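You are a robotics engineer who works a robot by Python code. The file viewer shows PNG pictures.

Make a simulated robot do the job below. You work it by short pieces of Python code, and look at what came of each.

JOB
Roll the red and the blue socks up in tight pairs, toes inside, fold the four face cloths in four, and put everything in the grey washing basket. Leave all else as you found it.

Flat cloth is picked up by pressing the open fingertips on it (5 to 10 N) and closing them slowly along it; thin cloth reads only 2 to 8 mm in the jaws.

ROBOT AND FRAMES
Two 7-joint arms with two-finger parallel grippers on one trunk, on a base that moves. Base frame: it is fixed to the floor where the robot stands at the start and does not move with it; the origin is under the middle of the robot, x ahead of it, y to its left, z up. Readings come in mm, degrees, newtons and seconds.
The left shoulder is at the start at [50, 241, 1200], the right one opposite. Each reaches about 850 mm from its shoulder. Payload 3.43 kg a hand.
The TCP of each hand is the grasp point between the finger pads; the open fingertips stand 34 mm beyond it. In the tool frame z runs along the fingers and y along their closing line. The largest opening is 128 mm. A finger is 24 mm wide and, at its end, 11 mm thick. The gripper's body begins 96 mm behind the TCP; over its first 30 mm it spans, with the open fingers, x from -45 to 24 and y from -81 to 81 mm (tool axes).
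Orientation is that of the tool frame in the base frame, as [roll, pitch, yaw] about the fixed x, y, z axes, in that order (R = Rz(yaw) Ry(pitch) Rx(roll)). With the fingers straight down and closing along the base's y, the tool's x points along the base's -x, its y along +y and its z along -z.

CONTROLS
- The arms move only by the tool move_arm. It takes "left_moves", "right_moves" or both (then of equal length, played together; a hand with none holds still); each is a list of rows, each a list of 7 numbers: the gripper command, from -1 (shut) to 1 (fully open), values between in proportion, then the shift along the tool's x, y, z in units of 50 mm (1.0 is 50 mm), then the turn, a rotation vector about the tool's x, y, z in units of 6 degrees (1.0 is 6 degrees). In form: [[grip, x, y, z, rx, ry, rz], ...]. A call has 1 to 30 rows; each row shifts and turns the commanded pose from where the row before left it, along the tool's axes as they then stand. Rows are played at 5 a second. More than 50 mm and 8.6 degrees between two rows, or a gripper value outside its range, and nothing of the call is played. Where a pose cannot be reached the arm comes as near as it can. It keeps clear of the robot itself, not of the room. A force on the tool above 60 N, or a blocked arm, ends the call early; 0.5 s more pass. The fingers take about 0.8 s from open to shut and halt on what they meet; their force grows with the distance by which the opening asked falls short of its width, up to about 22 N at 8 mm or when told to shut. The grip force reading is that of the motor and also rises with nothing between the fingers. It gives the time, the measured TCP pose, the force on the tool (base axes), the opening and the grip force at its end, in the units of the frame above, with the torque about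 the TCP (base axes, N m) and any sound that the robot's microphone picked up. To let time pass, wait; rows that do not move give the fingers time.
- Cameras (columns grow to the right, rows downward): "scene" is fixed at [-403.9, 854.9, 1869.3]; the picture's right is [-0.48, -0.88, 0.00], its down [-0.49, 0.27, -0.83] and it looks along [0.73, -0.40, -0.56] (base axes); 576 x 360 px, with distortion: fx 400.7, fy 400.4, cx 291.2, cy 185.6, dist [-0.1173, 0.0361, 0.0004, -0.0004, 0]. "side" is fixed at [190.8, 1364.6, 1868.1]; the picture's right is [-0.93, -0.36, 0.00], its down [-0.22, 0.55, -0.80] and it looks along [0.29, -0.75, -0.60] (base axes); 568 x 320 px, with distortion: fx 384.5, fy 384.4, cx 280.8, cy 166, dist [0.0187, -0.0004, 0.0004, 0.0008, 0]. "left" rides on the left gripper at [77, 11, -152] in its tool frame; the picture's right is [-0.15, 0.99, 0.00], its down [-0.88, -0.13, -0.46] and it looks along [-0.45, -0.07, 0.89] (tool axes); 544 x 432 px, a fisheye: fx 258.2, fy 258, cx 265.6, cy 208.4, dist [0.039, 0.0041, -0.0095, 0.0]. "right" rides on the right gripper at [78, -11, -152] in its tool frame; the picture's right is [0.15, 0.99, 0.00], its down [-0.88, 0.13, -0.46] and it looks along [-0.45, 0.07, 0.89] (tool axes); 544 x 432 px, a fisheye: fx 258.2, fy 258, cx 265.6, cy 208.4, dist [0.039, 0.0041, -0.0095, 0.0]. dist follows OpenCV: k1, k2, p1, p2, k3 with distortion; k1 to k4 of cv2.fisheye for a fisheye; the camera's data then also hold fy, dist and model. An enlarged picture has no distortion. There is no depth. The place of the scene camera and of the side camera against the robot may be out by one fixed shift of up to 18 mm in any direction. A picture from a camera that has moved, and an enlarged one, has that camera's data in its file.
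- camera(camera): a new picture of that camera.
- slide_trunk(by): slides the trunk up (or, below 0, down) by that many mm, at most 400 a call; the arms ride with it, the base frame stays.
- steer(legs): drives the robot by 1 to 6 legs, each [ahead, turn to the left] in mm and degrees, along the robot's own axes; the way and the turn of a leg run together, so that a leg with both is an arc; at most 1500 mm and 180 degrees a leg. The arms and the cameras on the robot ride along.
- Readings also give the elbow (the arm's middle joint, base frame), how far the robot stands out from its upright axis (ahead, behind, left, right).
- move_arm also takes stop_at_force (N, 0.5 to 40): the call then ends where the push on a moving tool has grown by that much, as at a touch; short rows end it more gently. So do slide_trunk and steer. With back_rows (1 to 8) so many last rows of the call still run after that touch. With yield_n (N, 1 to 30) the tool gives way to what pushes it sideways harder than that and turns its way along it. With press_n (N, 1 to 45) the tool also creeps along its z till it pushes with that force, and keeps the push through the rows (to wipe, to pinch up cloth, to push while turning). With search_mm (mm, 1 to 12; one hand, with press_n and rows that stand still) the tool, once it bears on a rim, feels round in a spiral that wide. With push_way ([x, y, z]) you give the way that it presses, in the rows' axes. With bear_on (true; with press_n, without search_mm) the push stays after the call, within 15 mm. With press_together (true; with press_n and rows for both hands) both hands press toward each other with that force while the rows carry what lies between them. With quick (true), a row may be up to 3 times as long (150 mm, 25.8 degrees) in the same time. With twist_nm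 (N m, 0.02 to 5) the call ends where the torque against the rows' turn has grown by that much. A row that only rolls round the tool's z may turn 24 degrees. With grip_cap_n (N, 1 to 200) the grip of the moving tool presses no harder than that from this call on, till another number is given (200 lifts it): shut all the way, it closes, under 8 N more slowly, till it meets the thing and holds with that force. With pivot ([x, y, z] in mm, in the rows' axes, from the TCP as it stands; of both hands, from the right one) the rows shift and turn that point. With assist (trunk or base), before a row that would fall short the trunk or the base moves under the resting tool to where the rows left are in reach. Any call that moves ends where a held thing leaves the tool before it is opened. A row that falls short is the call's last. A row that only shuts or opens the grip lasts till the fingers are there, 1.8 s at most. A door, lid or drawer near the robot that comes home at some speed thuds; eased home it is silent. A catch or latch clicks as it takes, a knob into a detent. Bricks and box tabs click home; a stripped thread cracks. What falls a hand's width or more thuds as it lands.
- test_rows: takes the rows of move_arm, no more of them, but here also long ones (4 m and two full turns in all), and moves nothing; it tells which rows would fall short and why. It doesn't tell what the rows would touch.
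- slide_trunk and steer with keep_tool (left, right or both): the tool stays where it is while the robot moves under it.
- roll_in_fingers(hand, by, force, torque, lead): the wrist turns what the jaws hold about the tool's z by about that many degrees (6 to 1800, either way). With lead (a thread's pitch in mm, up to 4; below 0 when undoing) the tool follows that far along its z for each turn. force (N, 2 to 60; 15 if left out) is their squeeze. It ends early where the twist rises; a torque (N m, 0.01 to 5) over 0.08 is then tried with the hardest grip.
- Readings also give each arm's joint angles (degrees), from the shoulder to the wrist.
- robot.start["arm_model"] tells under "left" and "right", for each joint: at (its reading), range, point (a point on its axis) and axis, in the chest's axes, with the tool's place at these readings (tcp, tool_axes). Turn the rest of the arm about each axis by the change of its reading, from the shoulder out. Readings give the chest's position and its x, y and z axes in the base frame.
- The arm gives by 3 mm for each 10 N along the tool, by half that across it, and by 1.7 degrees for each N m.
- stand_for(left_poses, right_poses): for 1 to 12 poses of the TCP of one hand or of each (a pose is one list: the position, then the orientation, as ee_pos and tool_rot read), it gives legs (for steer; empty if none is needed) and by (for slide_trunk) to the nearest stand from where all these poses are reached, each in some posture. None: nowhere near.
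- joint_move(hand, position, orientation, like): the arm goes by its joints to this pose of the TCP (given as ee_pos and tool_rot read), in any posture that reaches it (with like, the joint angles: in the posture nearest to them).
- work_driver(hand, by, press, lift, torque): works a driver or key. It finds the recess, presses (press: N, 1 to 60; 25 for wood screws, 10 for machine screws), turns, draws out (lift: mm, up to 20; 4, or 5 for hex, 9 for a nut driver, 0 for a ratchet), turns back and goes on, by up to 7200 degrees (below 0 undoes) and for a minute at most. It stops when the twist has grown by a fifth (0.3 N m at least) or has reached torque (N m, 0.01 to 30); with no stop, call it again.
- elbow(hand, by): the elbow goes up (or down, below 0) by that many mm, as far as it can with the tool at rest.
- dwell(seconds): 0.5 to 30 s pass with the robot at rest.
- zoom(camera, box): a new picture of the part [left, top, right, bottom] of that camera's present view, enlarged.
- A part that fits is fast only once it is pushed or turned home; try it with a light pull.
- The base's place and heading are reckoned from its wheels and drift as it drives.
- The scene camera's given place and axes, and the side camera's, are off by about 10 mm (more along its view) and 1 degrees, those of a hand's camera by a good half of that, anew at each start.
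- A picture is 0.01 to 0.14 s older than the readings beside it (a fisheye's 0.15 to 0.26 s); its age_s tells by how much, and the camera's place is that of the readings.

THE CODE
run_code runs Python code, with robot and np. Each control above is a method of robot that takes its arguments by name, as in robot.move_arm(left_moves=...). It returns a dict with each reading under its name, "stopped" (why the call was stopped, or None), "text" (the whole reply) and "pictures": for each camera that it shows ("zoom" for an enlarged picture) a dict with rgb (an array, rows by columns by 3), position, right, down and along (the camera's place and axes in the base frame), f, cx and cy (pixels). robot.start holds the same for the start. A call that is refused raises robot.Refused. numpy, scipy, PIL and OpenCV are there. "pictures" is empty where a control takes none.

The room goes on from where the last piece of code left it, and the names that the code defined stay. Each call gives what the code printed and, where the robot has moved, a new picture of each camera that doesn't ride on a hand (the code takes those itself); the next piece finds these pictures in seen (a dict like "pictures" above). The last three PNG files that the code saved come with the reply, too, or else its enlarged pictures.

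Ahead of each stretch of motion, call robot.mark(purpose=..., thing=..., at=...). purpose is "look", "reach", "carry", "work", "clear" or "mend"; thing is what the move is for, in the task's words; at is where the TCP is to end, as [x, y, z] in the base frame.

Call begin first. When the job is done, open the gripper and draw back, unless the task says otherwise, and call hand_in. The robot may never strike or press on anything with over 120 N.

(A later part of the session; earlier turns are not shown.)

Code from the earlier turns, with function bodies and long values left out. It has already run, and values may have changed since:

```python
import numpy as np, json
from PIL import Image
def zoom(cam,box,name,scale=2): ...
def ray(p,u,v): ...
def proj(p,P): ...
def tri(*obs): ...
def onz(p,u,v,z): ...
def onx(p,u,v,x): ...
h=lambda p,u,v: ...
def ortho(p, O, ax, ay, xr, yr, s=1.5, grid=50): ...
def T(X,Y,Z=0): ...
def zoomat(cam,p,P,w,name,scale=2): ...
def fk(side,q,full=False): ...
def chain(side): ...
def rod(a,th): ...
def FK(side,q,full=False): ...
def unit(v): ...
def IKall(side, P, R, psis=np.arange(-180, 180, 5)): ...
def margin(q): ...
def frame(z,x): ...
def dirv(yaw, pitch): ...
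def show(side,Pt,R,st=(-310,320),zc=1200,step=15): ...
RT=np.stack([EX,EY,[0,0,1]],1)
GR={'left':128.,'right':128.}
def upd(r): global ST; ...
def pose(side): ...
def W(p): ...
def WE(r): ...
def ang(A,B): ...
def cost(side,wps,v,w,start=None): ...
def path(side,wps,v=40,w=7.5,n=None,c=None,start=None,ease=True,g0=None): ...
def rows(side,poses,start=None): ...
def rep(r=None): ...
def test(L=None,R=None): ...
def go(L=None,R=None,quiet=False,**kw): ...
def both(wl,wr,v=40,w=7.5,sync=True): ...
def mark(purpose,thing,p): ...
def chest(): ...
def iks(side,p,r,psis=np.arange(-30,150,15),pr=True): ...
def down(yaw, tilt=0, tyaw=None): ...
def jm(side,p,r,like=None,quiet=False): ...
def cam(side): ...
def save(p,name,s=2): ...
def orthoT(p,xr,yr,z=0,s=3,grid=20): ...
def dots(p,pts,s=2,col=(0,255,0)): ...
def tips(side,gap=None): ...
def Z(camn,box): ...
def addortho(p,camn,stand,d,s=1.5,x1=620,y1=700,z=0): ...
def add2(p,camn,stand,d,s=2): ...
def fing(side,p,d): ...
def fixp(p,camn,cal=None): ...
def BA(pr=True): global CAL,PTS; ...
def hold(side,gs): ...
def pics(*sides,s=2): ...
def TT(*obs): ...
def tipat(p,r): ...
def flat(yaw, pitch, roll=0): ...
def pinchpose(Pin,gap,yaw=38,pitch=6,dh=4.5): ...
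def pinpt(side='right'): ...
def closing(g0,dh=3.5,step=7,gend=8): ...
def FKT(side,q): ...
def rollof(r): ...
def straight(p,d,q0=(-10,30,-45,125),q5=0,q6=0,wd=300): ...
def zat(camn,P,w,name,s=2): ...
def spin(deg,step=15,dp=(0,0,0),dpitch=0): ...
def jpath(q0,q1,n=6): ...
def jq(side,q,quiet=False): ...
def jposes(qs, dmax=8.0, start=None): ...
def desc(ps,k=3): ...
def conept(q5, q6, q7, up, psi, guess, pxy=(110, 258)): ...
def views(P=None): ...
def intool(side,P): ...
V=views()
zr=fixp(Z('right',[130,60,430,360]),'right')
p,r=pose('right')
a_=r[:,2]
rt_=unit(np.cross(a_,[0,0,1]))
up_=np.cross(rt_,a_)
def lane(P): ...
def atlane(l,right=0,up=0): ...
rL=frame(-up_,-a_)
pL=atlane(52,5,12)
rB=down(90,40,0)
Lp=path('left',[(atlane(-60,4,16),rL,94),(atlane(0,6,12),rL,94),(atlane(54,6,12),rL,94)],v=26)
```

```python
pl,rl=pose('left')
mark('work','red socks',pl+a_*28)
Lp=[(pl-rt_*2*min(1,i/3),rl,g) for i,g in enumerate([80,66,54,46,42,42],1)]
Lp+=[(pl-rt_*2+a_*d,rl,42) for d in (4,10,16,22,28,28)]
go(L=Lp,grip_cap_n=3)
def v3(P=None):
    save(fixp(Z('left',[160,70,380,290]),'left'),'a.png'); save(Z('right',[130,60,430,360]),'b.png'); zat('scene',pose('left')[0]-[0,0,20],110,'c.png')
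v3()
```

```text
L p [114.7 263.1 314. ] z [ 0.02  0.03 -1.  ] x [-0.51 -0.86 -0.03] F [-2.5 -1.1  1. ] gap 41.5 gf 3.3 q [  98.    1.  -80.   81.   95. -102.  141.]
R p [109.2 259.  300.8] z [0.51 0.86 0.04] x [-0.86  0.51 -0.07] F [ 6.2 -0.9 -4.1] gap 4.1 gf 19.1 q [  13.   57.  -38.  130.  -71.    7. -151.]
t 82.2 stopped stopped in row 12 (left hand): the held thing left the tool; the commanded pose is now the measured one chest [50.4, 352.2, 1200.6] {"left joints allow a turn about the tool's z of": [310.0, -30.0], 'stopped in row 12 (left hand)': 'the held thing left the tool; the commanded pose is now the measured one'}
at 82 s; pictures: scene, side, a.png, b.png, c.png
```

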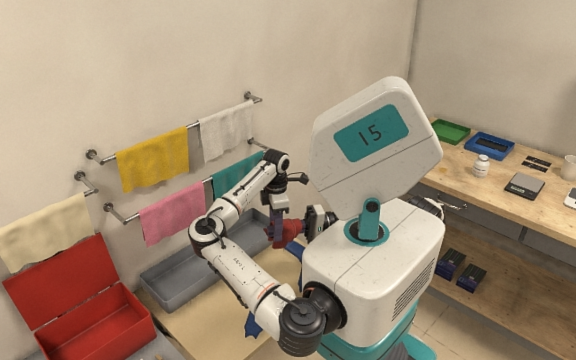

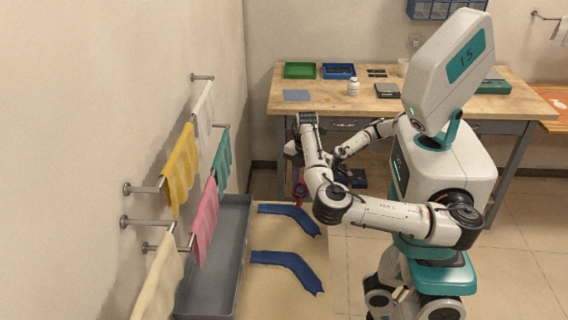

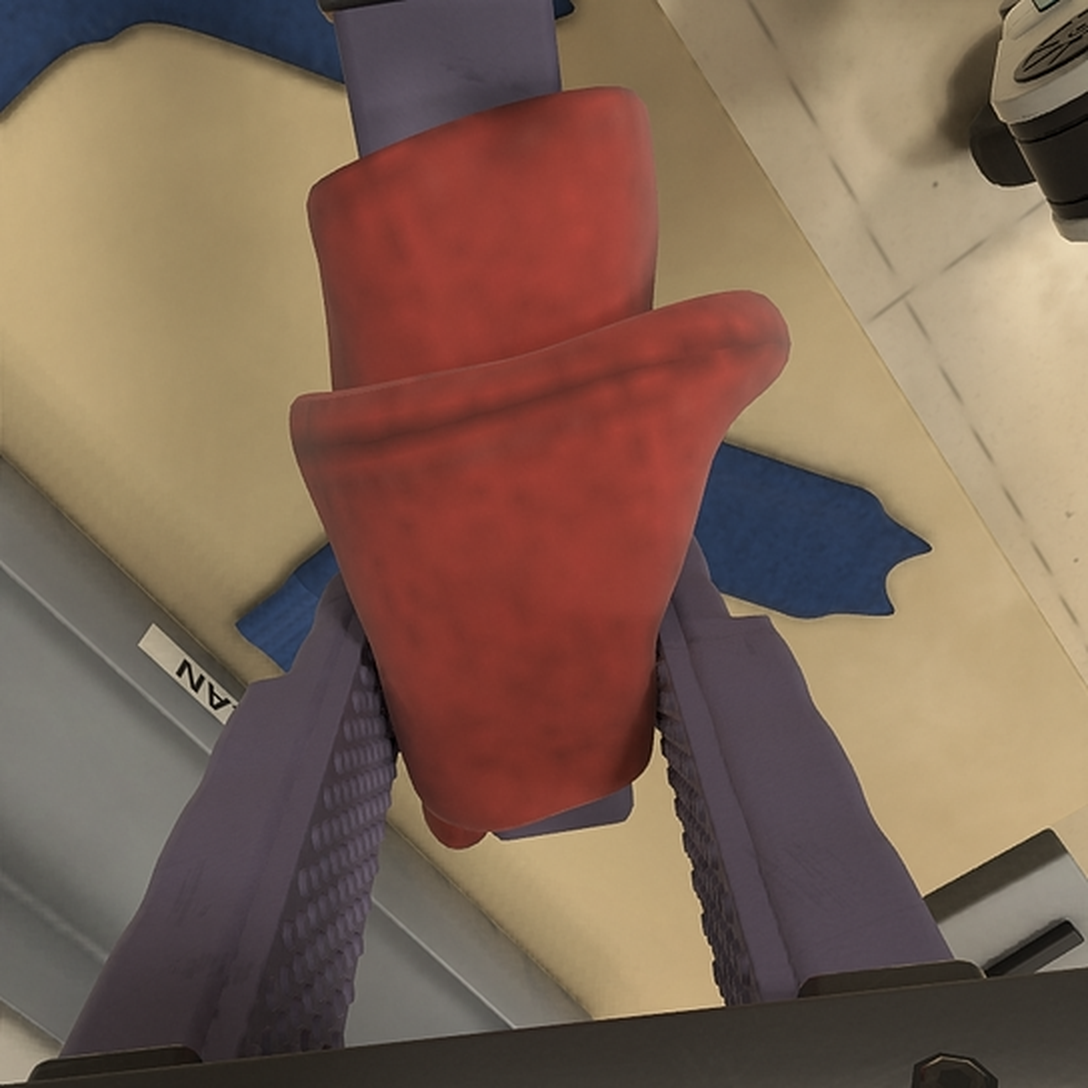

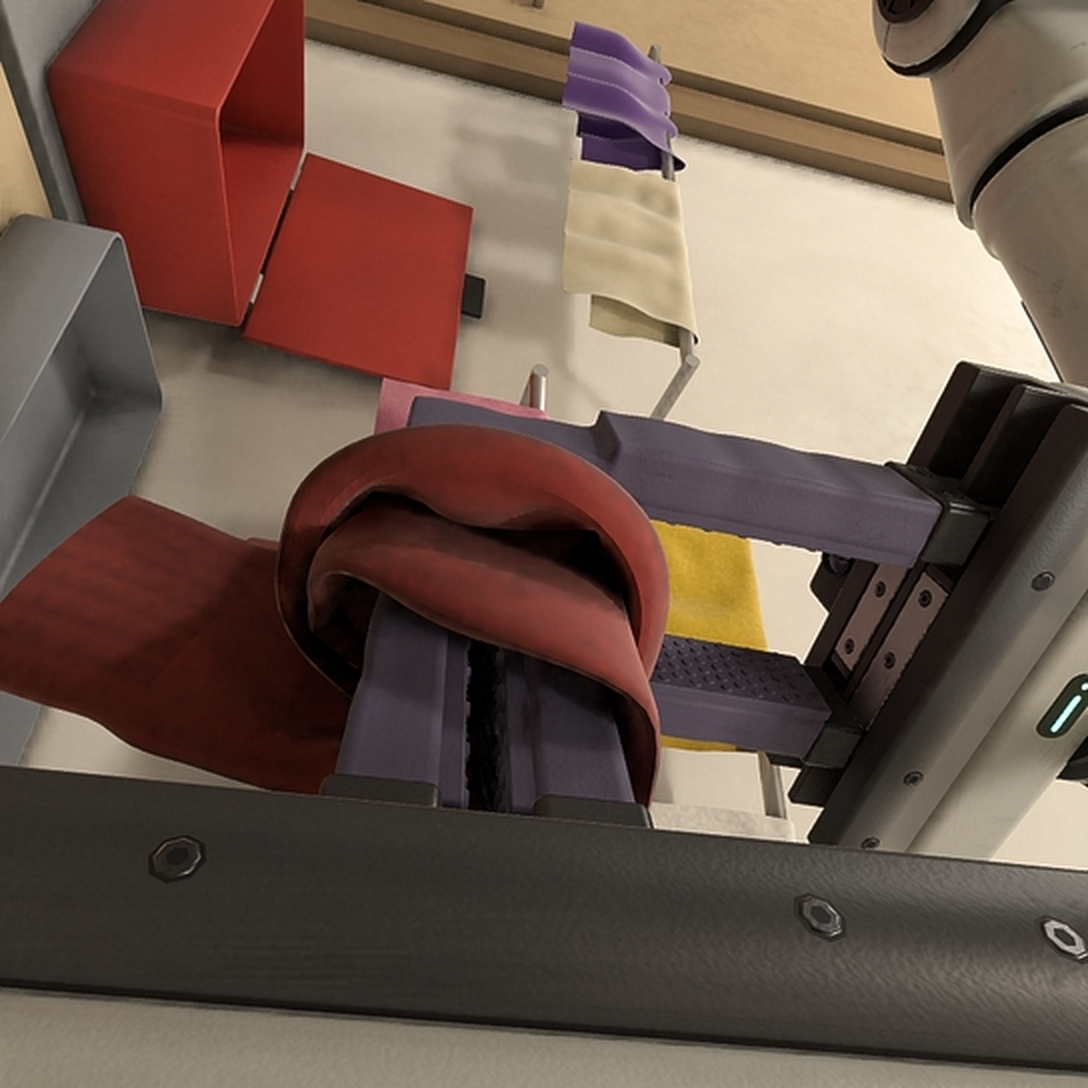

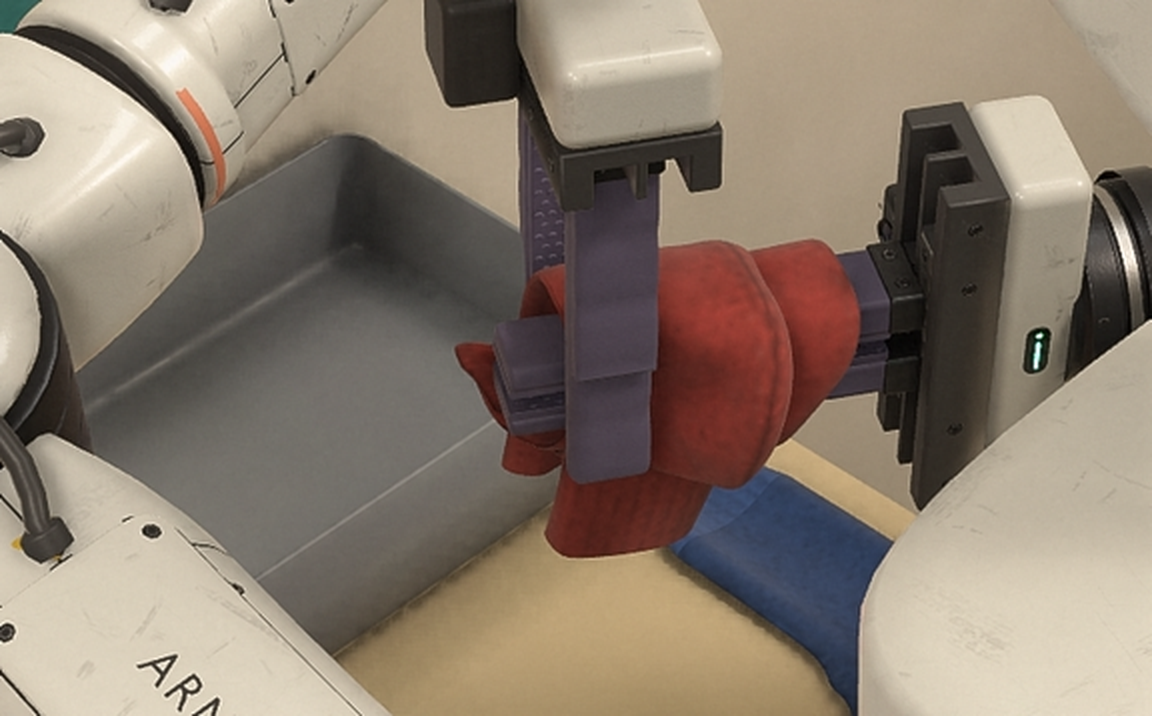

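```python
zl=fixp(cam('left'),'left')
p,r=pose('right'); a_=r[:,2]; rt_=unit(np.cross(a_,[0,0,1])); up_=np.cross(rt_,a_)
def laneortho(pic,up,name):
    # up in picture = toward fingertips; labels: along = -lane, left = left
    Image.fromarray(ortho(pic,W(p+a_*34+up_*up),RT@a_,-RT@rt_,(-150,60),(-80,80),s=5,grid=10)).save(name)
laneortho(fixp(Z('left',[150,0,400,290]),'left'),21,'a.png')
```

```text
at 82 s; pictures: a.png
```

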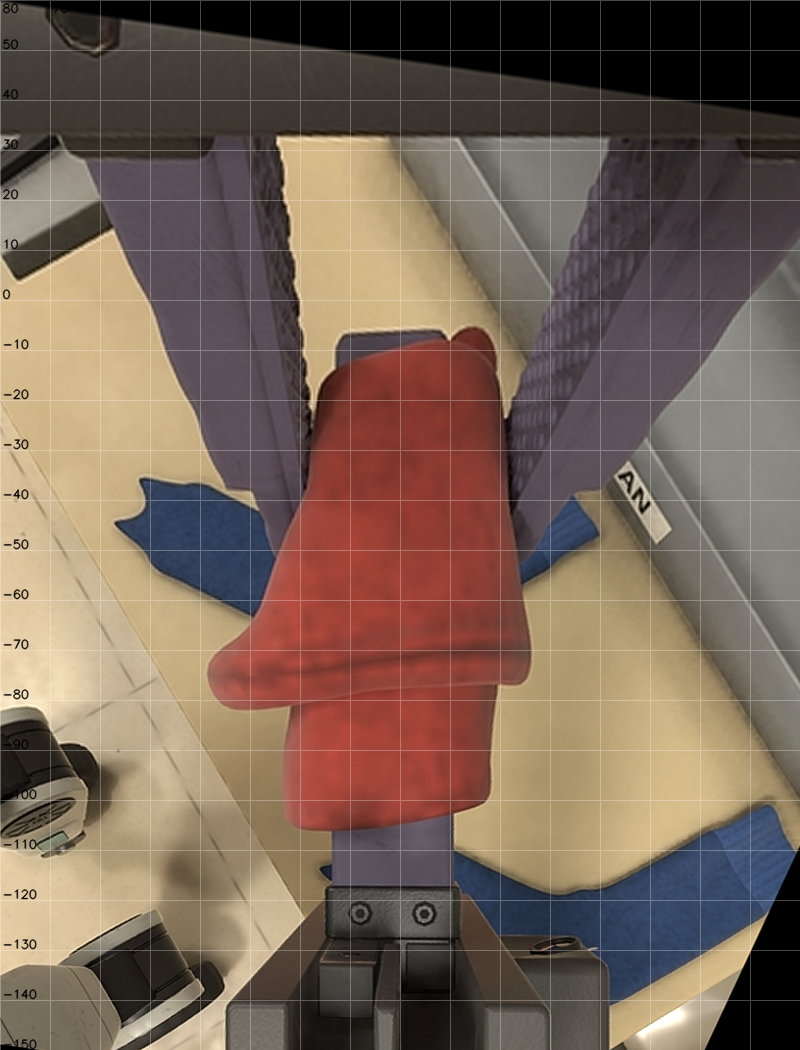

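```python
pl,rl=pose('left'); rL=frame(-up_,-a_); GR['left']=42
Lp=[(pl,rl,70),(pl,rl,96),(pl,rl,96)]+path('left',[(atlane(70,2,12),rL,96),(atlane(114,0,12),rL,96)],v=20,g0=96)
test(L=Lp)
mark('work','red socks',atlane(114,0,12))
go(L=Lp,grip_cap_n=4,quiet=True)
q=atlane(114,-0.5,12)
go(L=[(q,rL,g) for g in (70,50,38,31,31)])
v3()
```

```text
test 9 rows: every row is in reach
L p [ 68.6 190.9 309. ] z [ 0.02  0.03 -1.  ] x [-0.5  -0.86 -0.04] F [ 0.   2.  -0.6] gap 30.9 gf 4.2 q [101. -11. -84.  76.  98. -99. 147.]
R p [109.7 258.7 300.9] z [0.5  0.86 0.04] x [-0.86  0.5  -0.07] F [ 4.6 -3.  -5.8] gap 4.1 gf 20.1 q [  13.   56.  -37.  130.  -71.    8. -151.]
t 90.2 stopped None chest [50.4, 352.2, 1201.6] {'left_mean force': [0.81, 1.02, 0.04], 'right_mean force': [4.49, -0.32, -5.34], "left joints allow a turn about the tool's z of": [320.0, -20.0]}
at 90 s; pictures: scene, side, a.png, b.png, c.png
```

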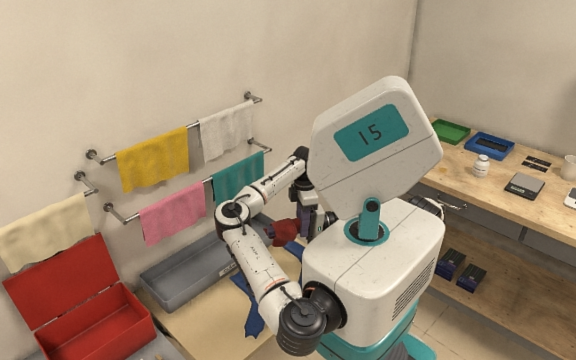

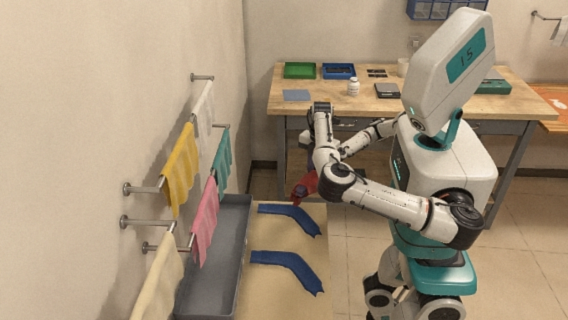

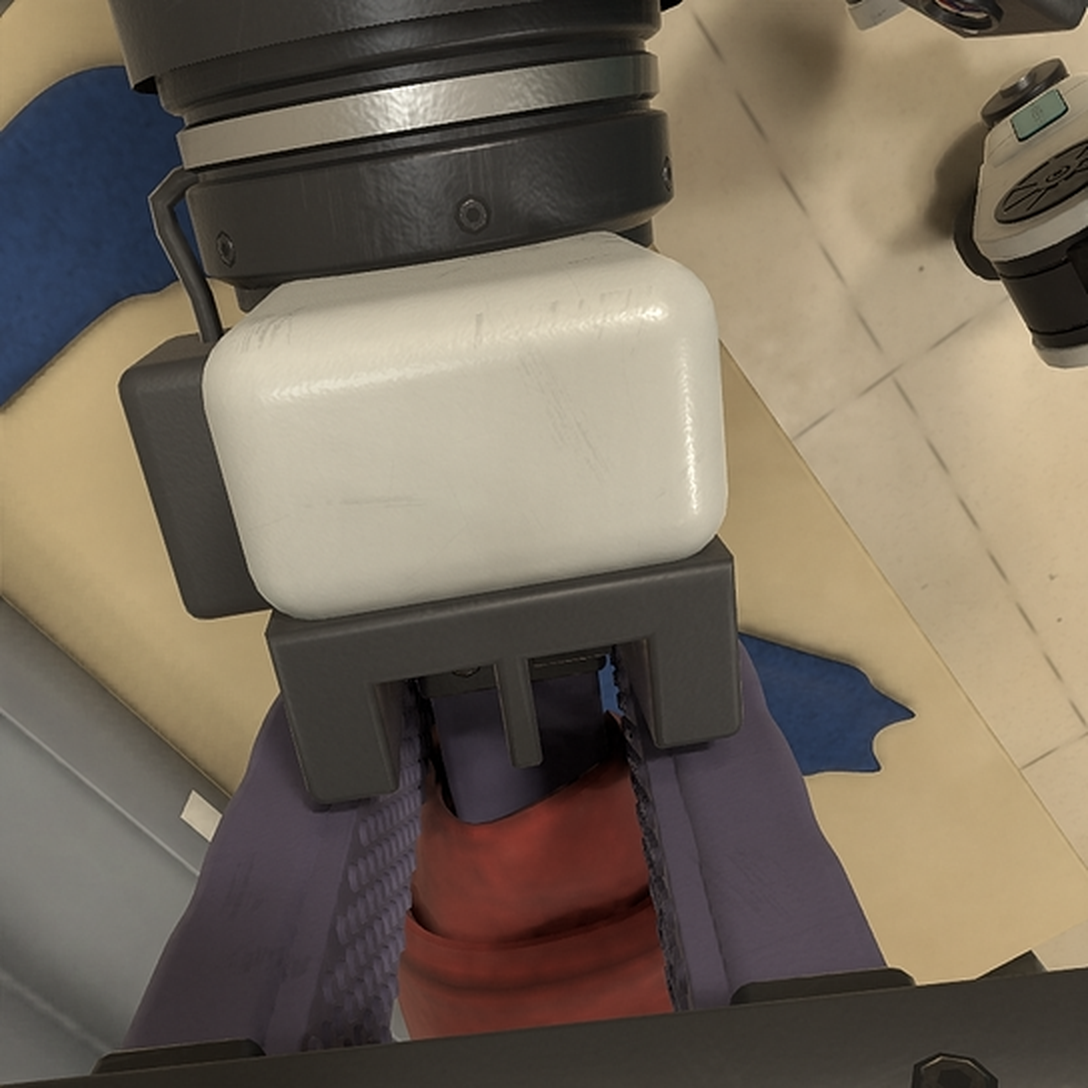

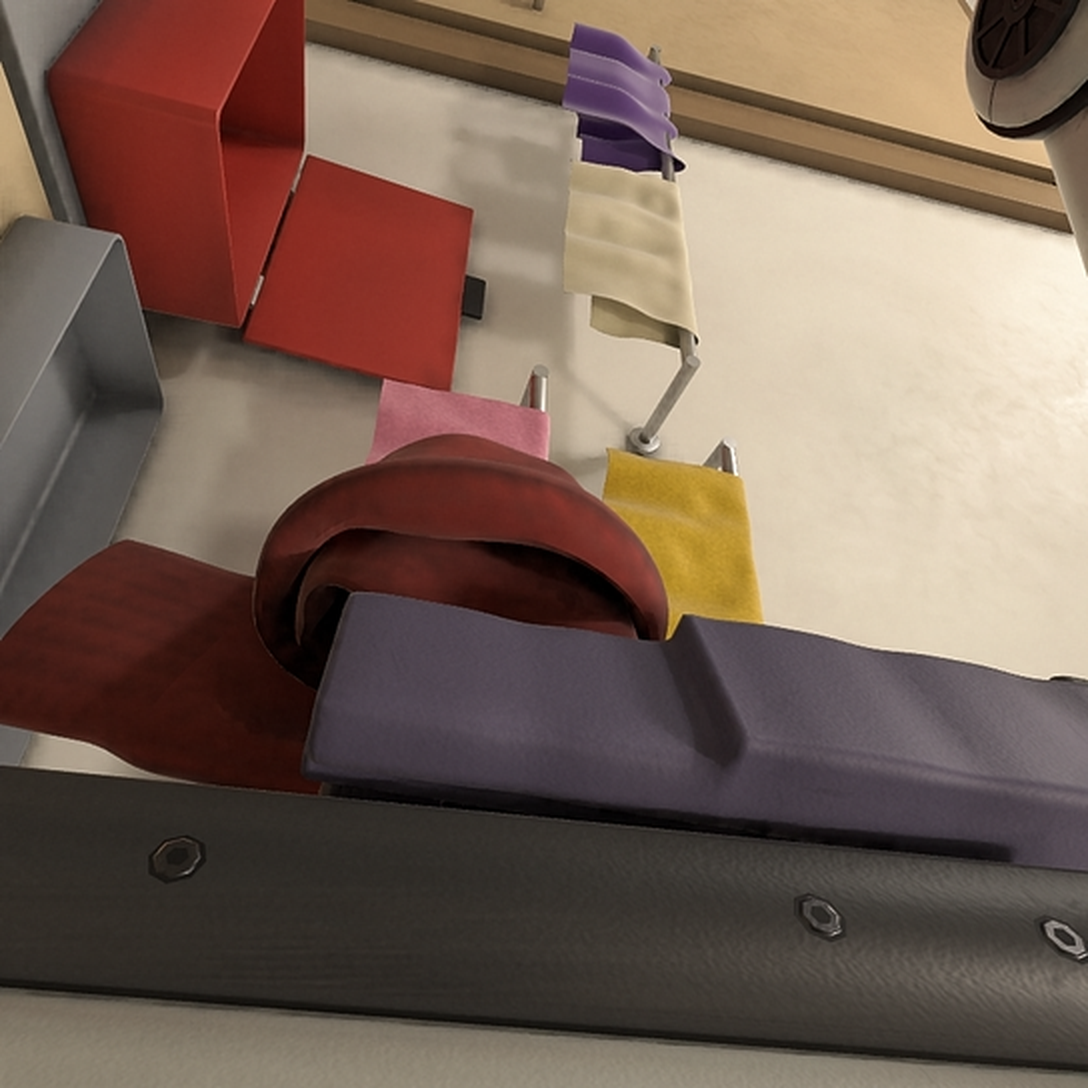

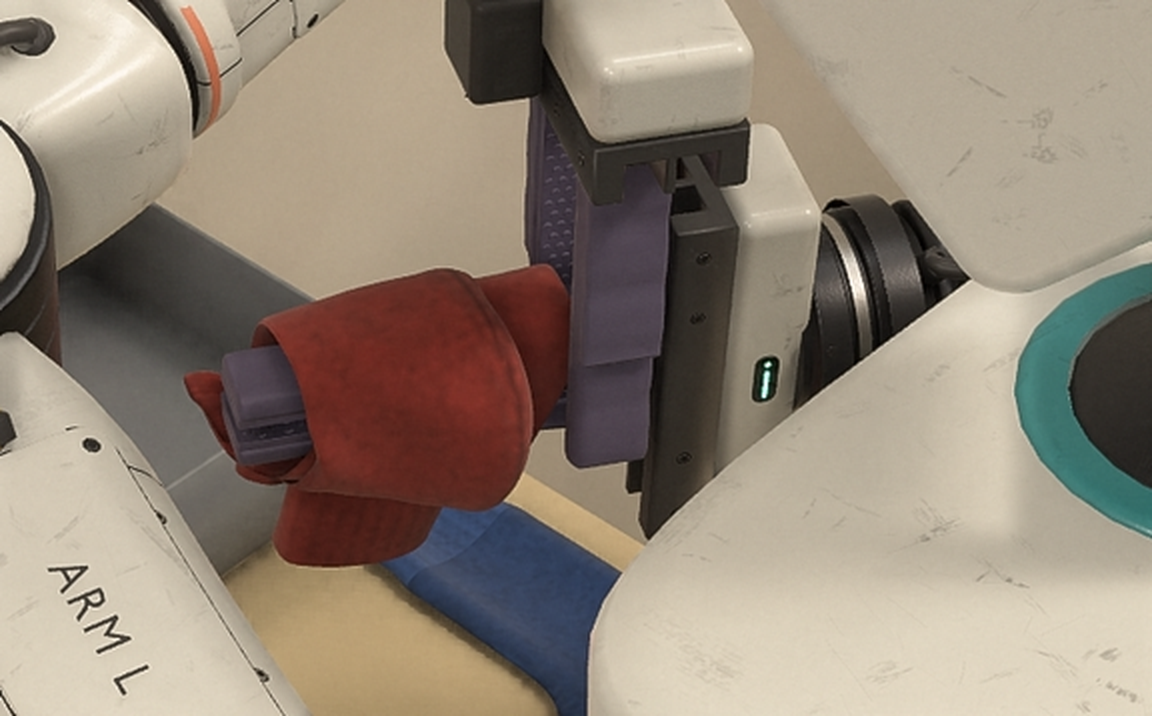

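```python
mark('work','red socks',atlane(86,-0.5,11))
go(L=[(atlane(l,-0.5,11),rL,31) for l in (110,104,98,92,86,86)])
v3()
```

```text
L p [ 80.  210.7 310.1] z [ 0.02  0.03 -1.  ] x [-0.51 -0.86 -0.03] F [-5.2 -3.9  0.5] gap 30.9 gf 4.3 q [101.  -7. -83.  79.  98. -99. 146.]
R p [110.8 260.  300.5] z [0.51 0.86 0.04] x [-0.86  0.51 -0.07] F [ 7.3  2.1 -5. ] gap 4.1 gf 19.1 q [  14.   56.  -38.  130.  -71.    7. -151.]
t 91.5 stopped None chest [50.5, 352.3, 1201.6] {"left joints allow a turn about the tool's z of": [310.0, -30.0]}
at 92 s; pictures: scene, side, a.png, b.png, c.png
```

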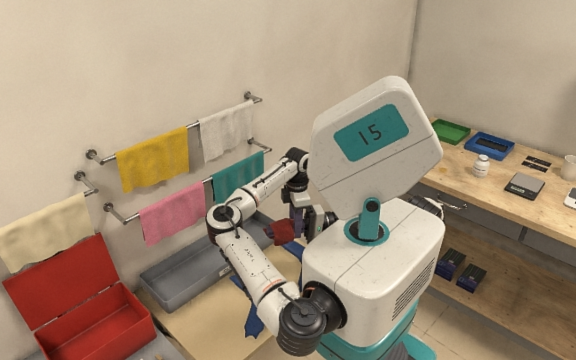

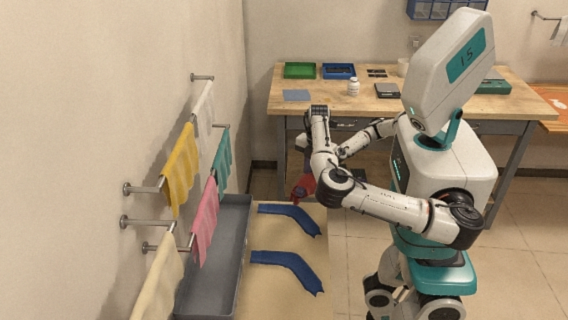

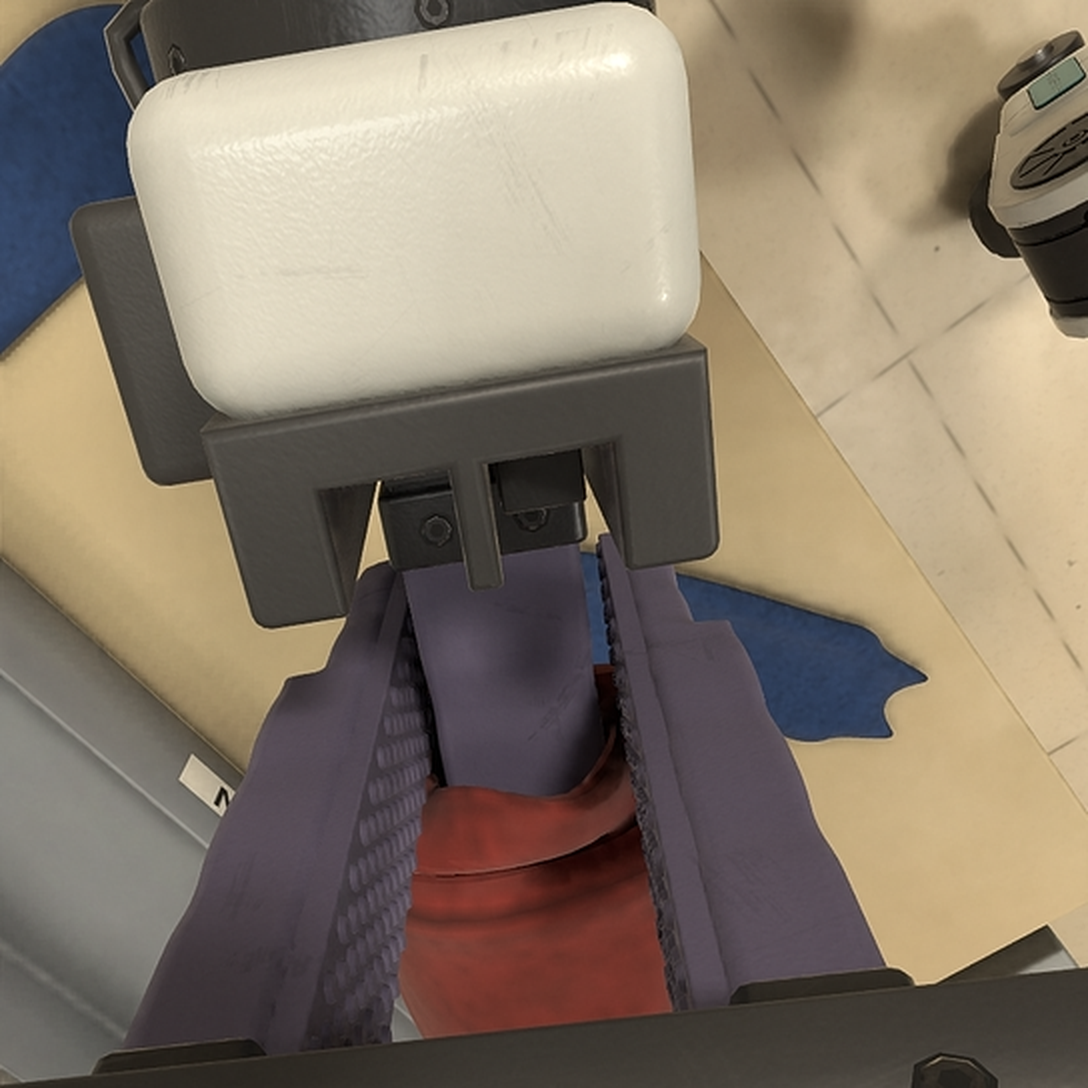

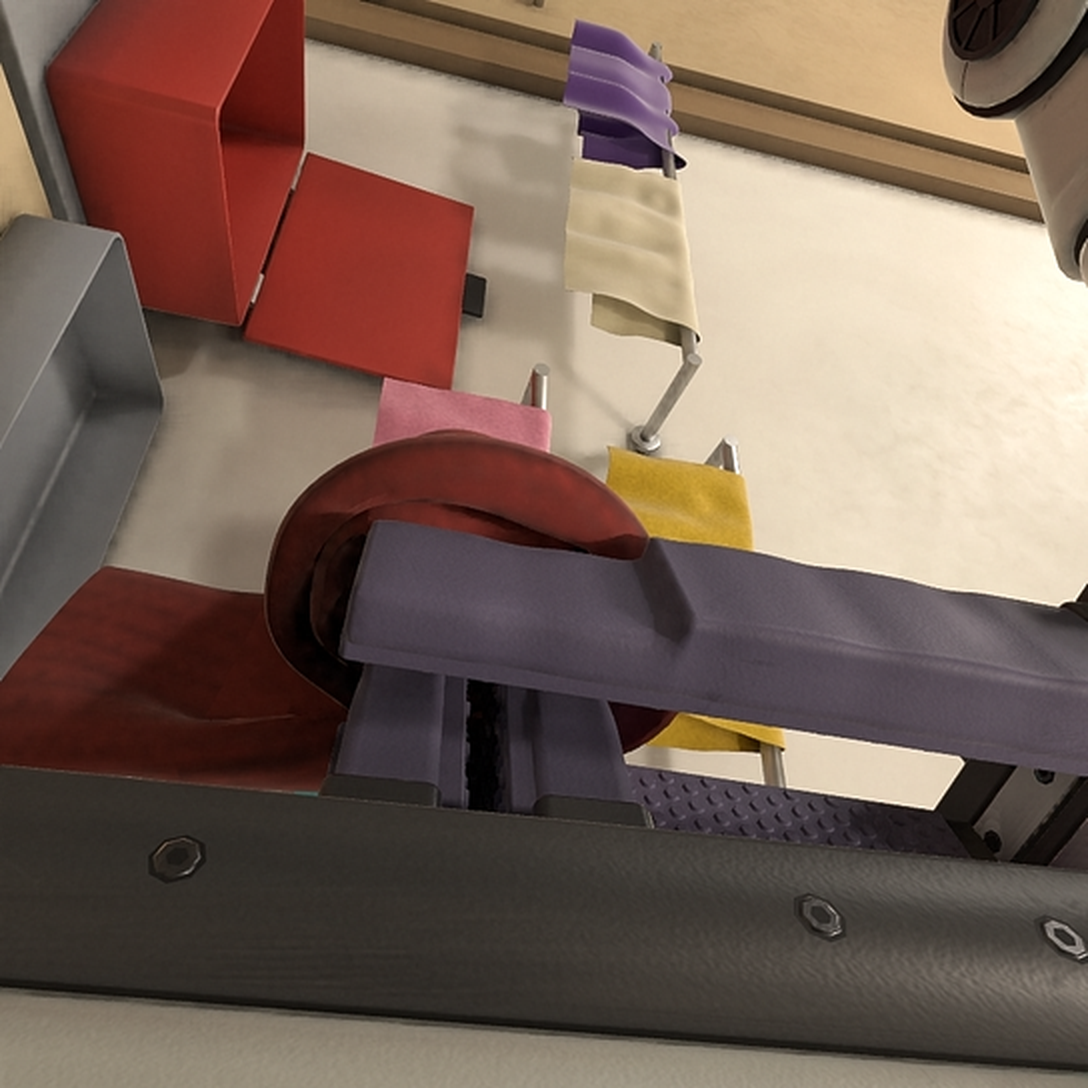

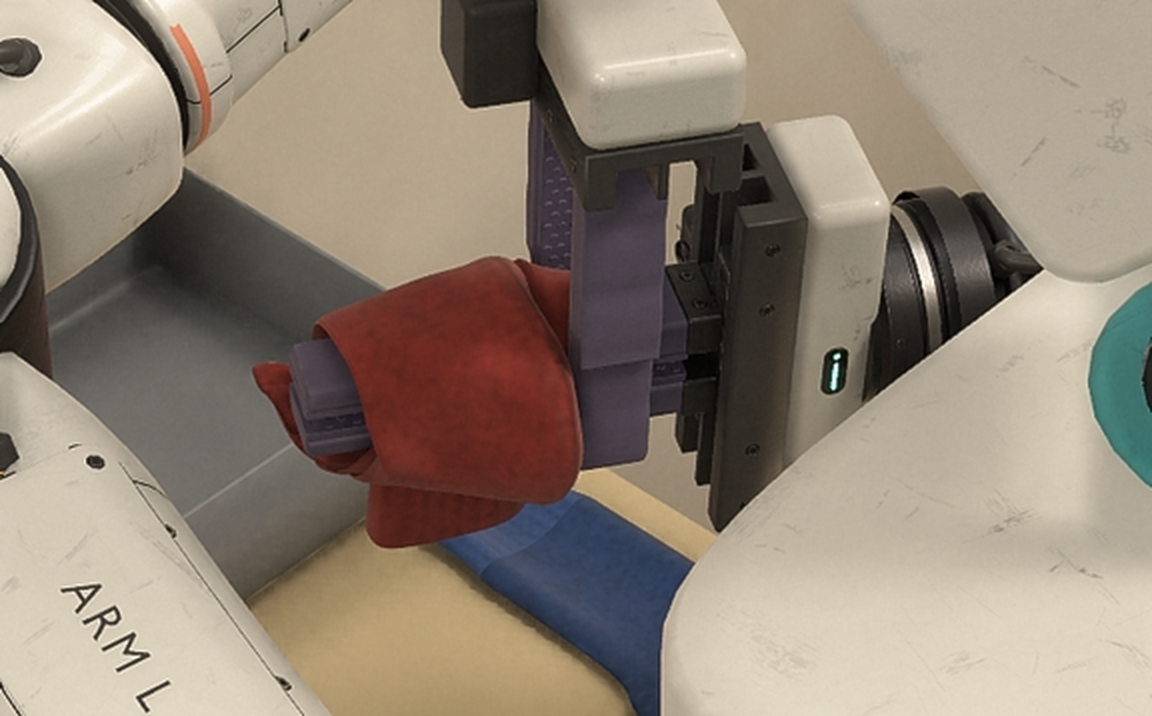

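```python
mark('work','red socks',atlane(64,1,11))
go(R=hold('right',[9,9,9]),quiet=True)
go(L=[(atlane(l,1,11),rL,31) for l in (83,78,73,68,64,64)])
v3()
```

```text
L p [ 88.9 224.8 310.5] z [ 0.02  0.02 -1.  ] x [-0.51 -0.86 -0.02] F [-13.6 -19.5  -1.6] gap 30.3 gf 20.5 q [100.  -4. -83.  80.  98. -99. 144.]
R p [112.5 261.8 299.7] z [0.51 0.86 0.03] x [-0.86  0.51 -0.05] F [16.9 15.9 -2.5] gap 8.2 gf 0.1 q [  15.   57.  -41.  130.  -72.    6. -149.]
t 94.6 stopped None chest [50.4, 352.3, 1201.6] {"left joints allow a turn about the tool's z of": [310.0, -30.0]}
at 95 s; pictures: scene, side, a.png, b.png, c.png
```

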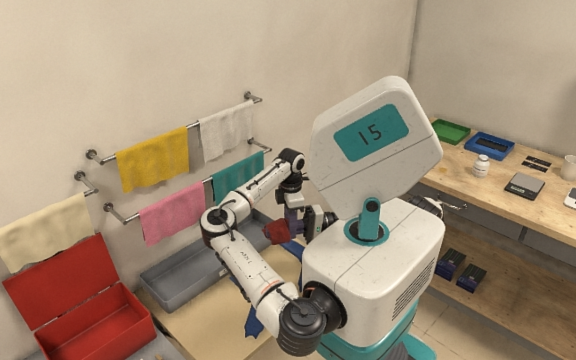

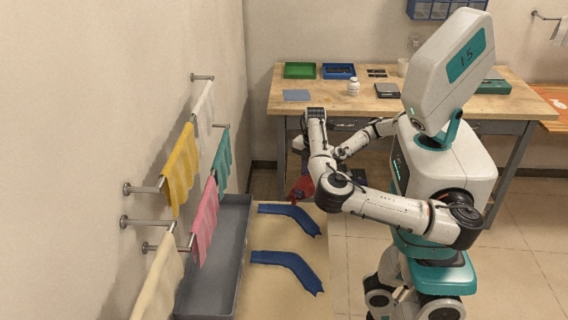

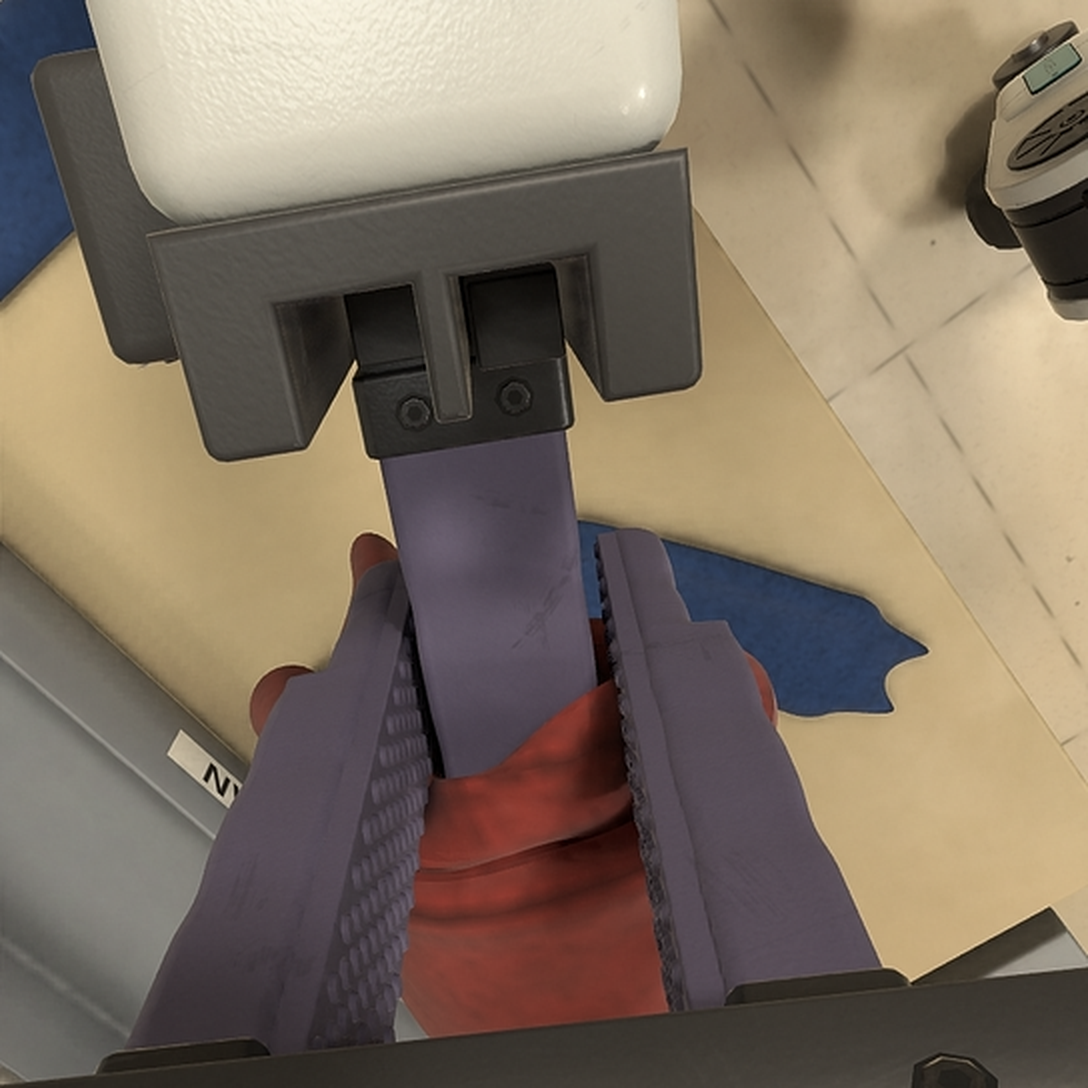

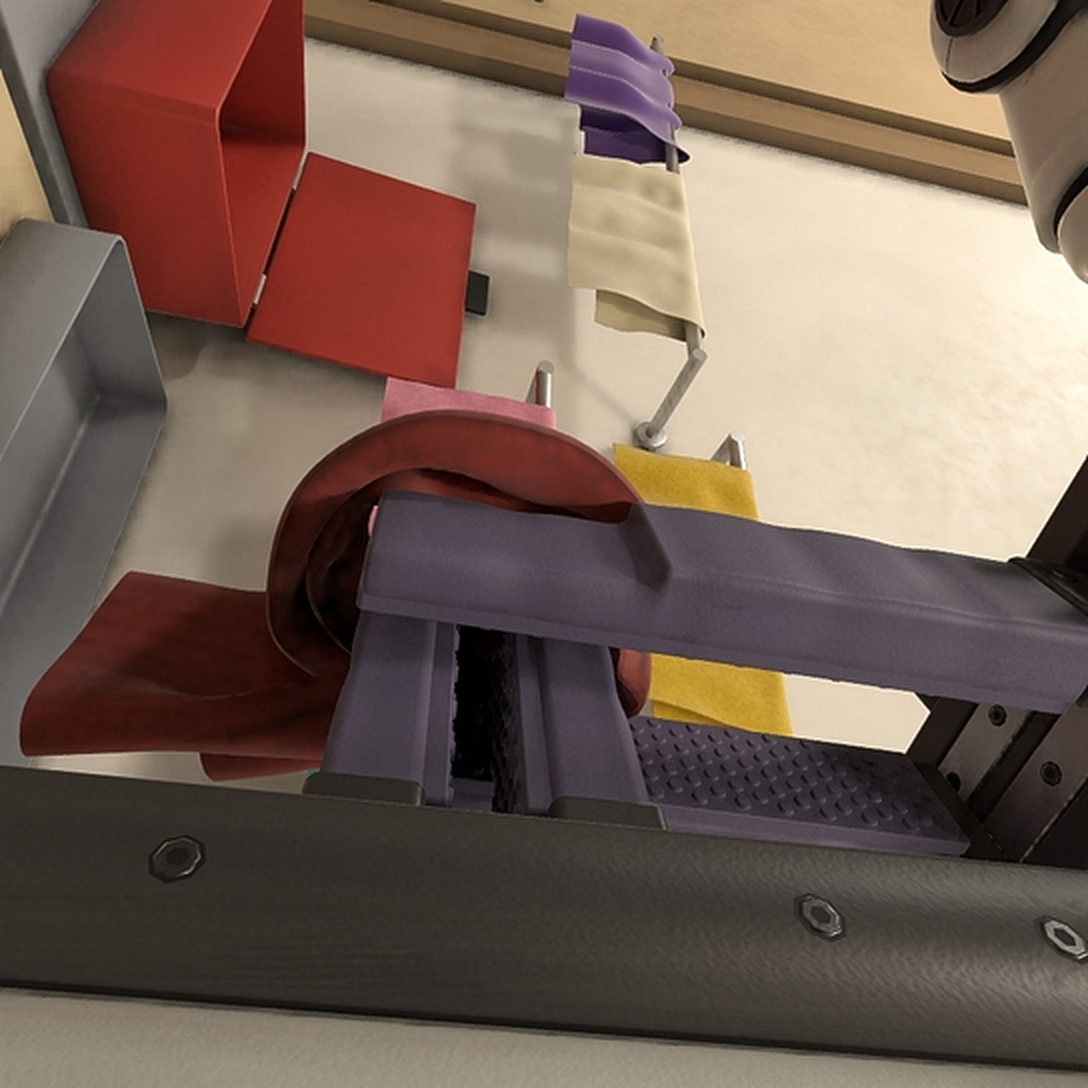

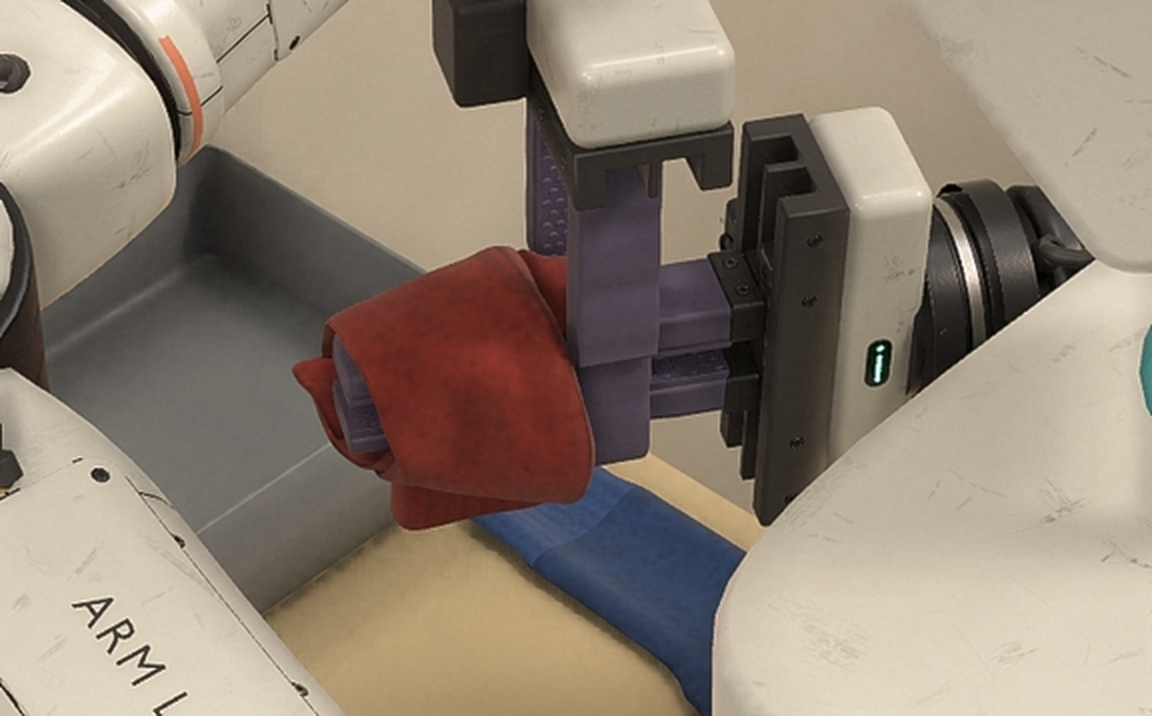

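```python
pl,rl=pose('left')
mark('mend','red socks',pl)
go(L=[(pl,rl,38)]*4)
v3()
```

```text
L p [ 95.9 233.7 310.7] z [ 0.01  0.03 -1.  ] x [-0.51 -0.86 -0.03] F [-0.9  1.4  0.9] gap 38.8 gf 1.2 q [ 100.   -4.  -83.   79.   98. -100.  143.]
R p [109.1 259.  300.6] z [0.5  0.86 0.04] x [-0.86  0.51 -0.07] F [ 4.1 -2.7 -6.5] gap 8.5 gf 0.0 q [  12.   56.  -37.  130.  -71.    8. -152.]
t 96.0 stopped None chest [50.5, 352.2, 1201.6] {'left_mean force': [-3.25, -6.56, 0.41], 'right_mean force': [7.05, 5.72, -5.4], "left joints allow a turn about the tool's z of": [310.0, -30.0]}
at 96 s; pictures: scene, side, a.png, b.png, c.png
```

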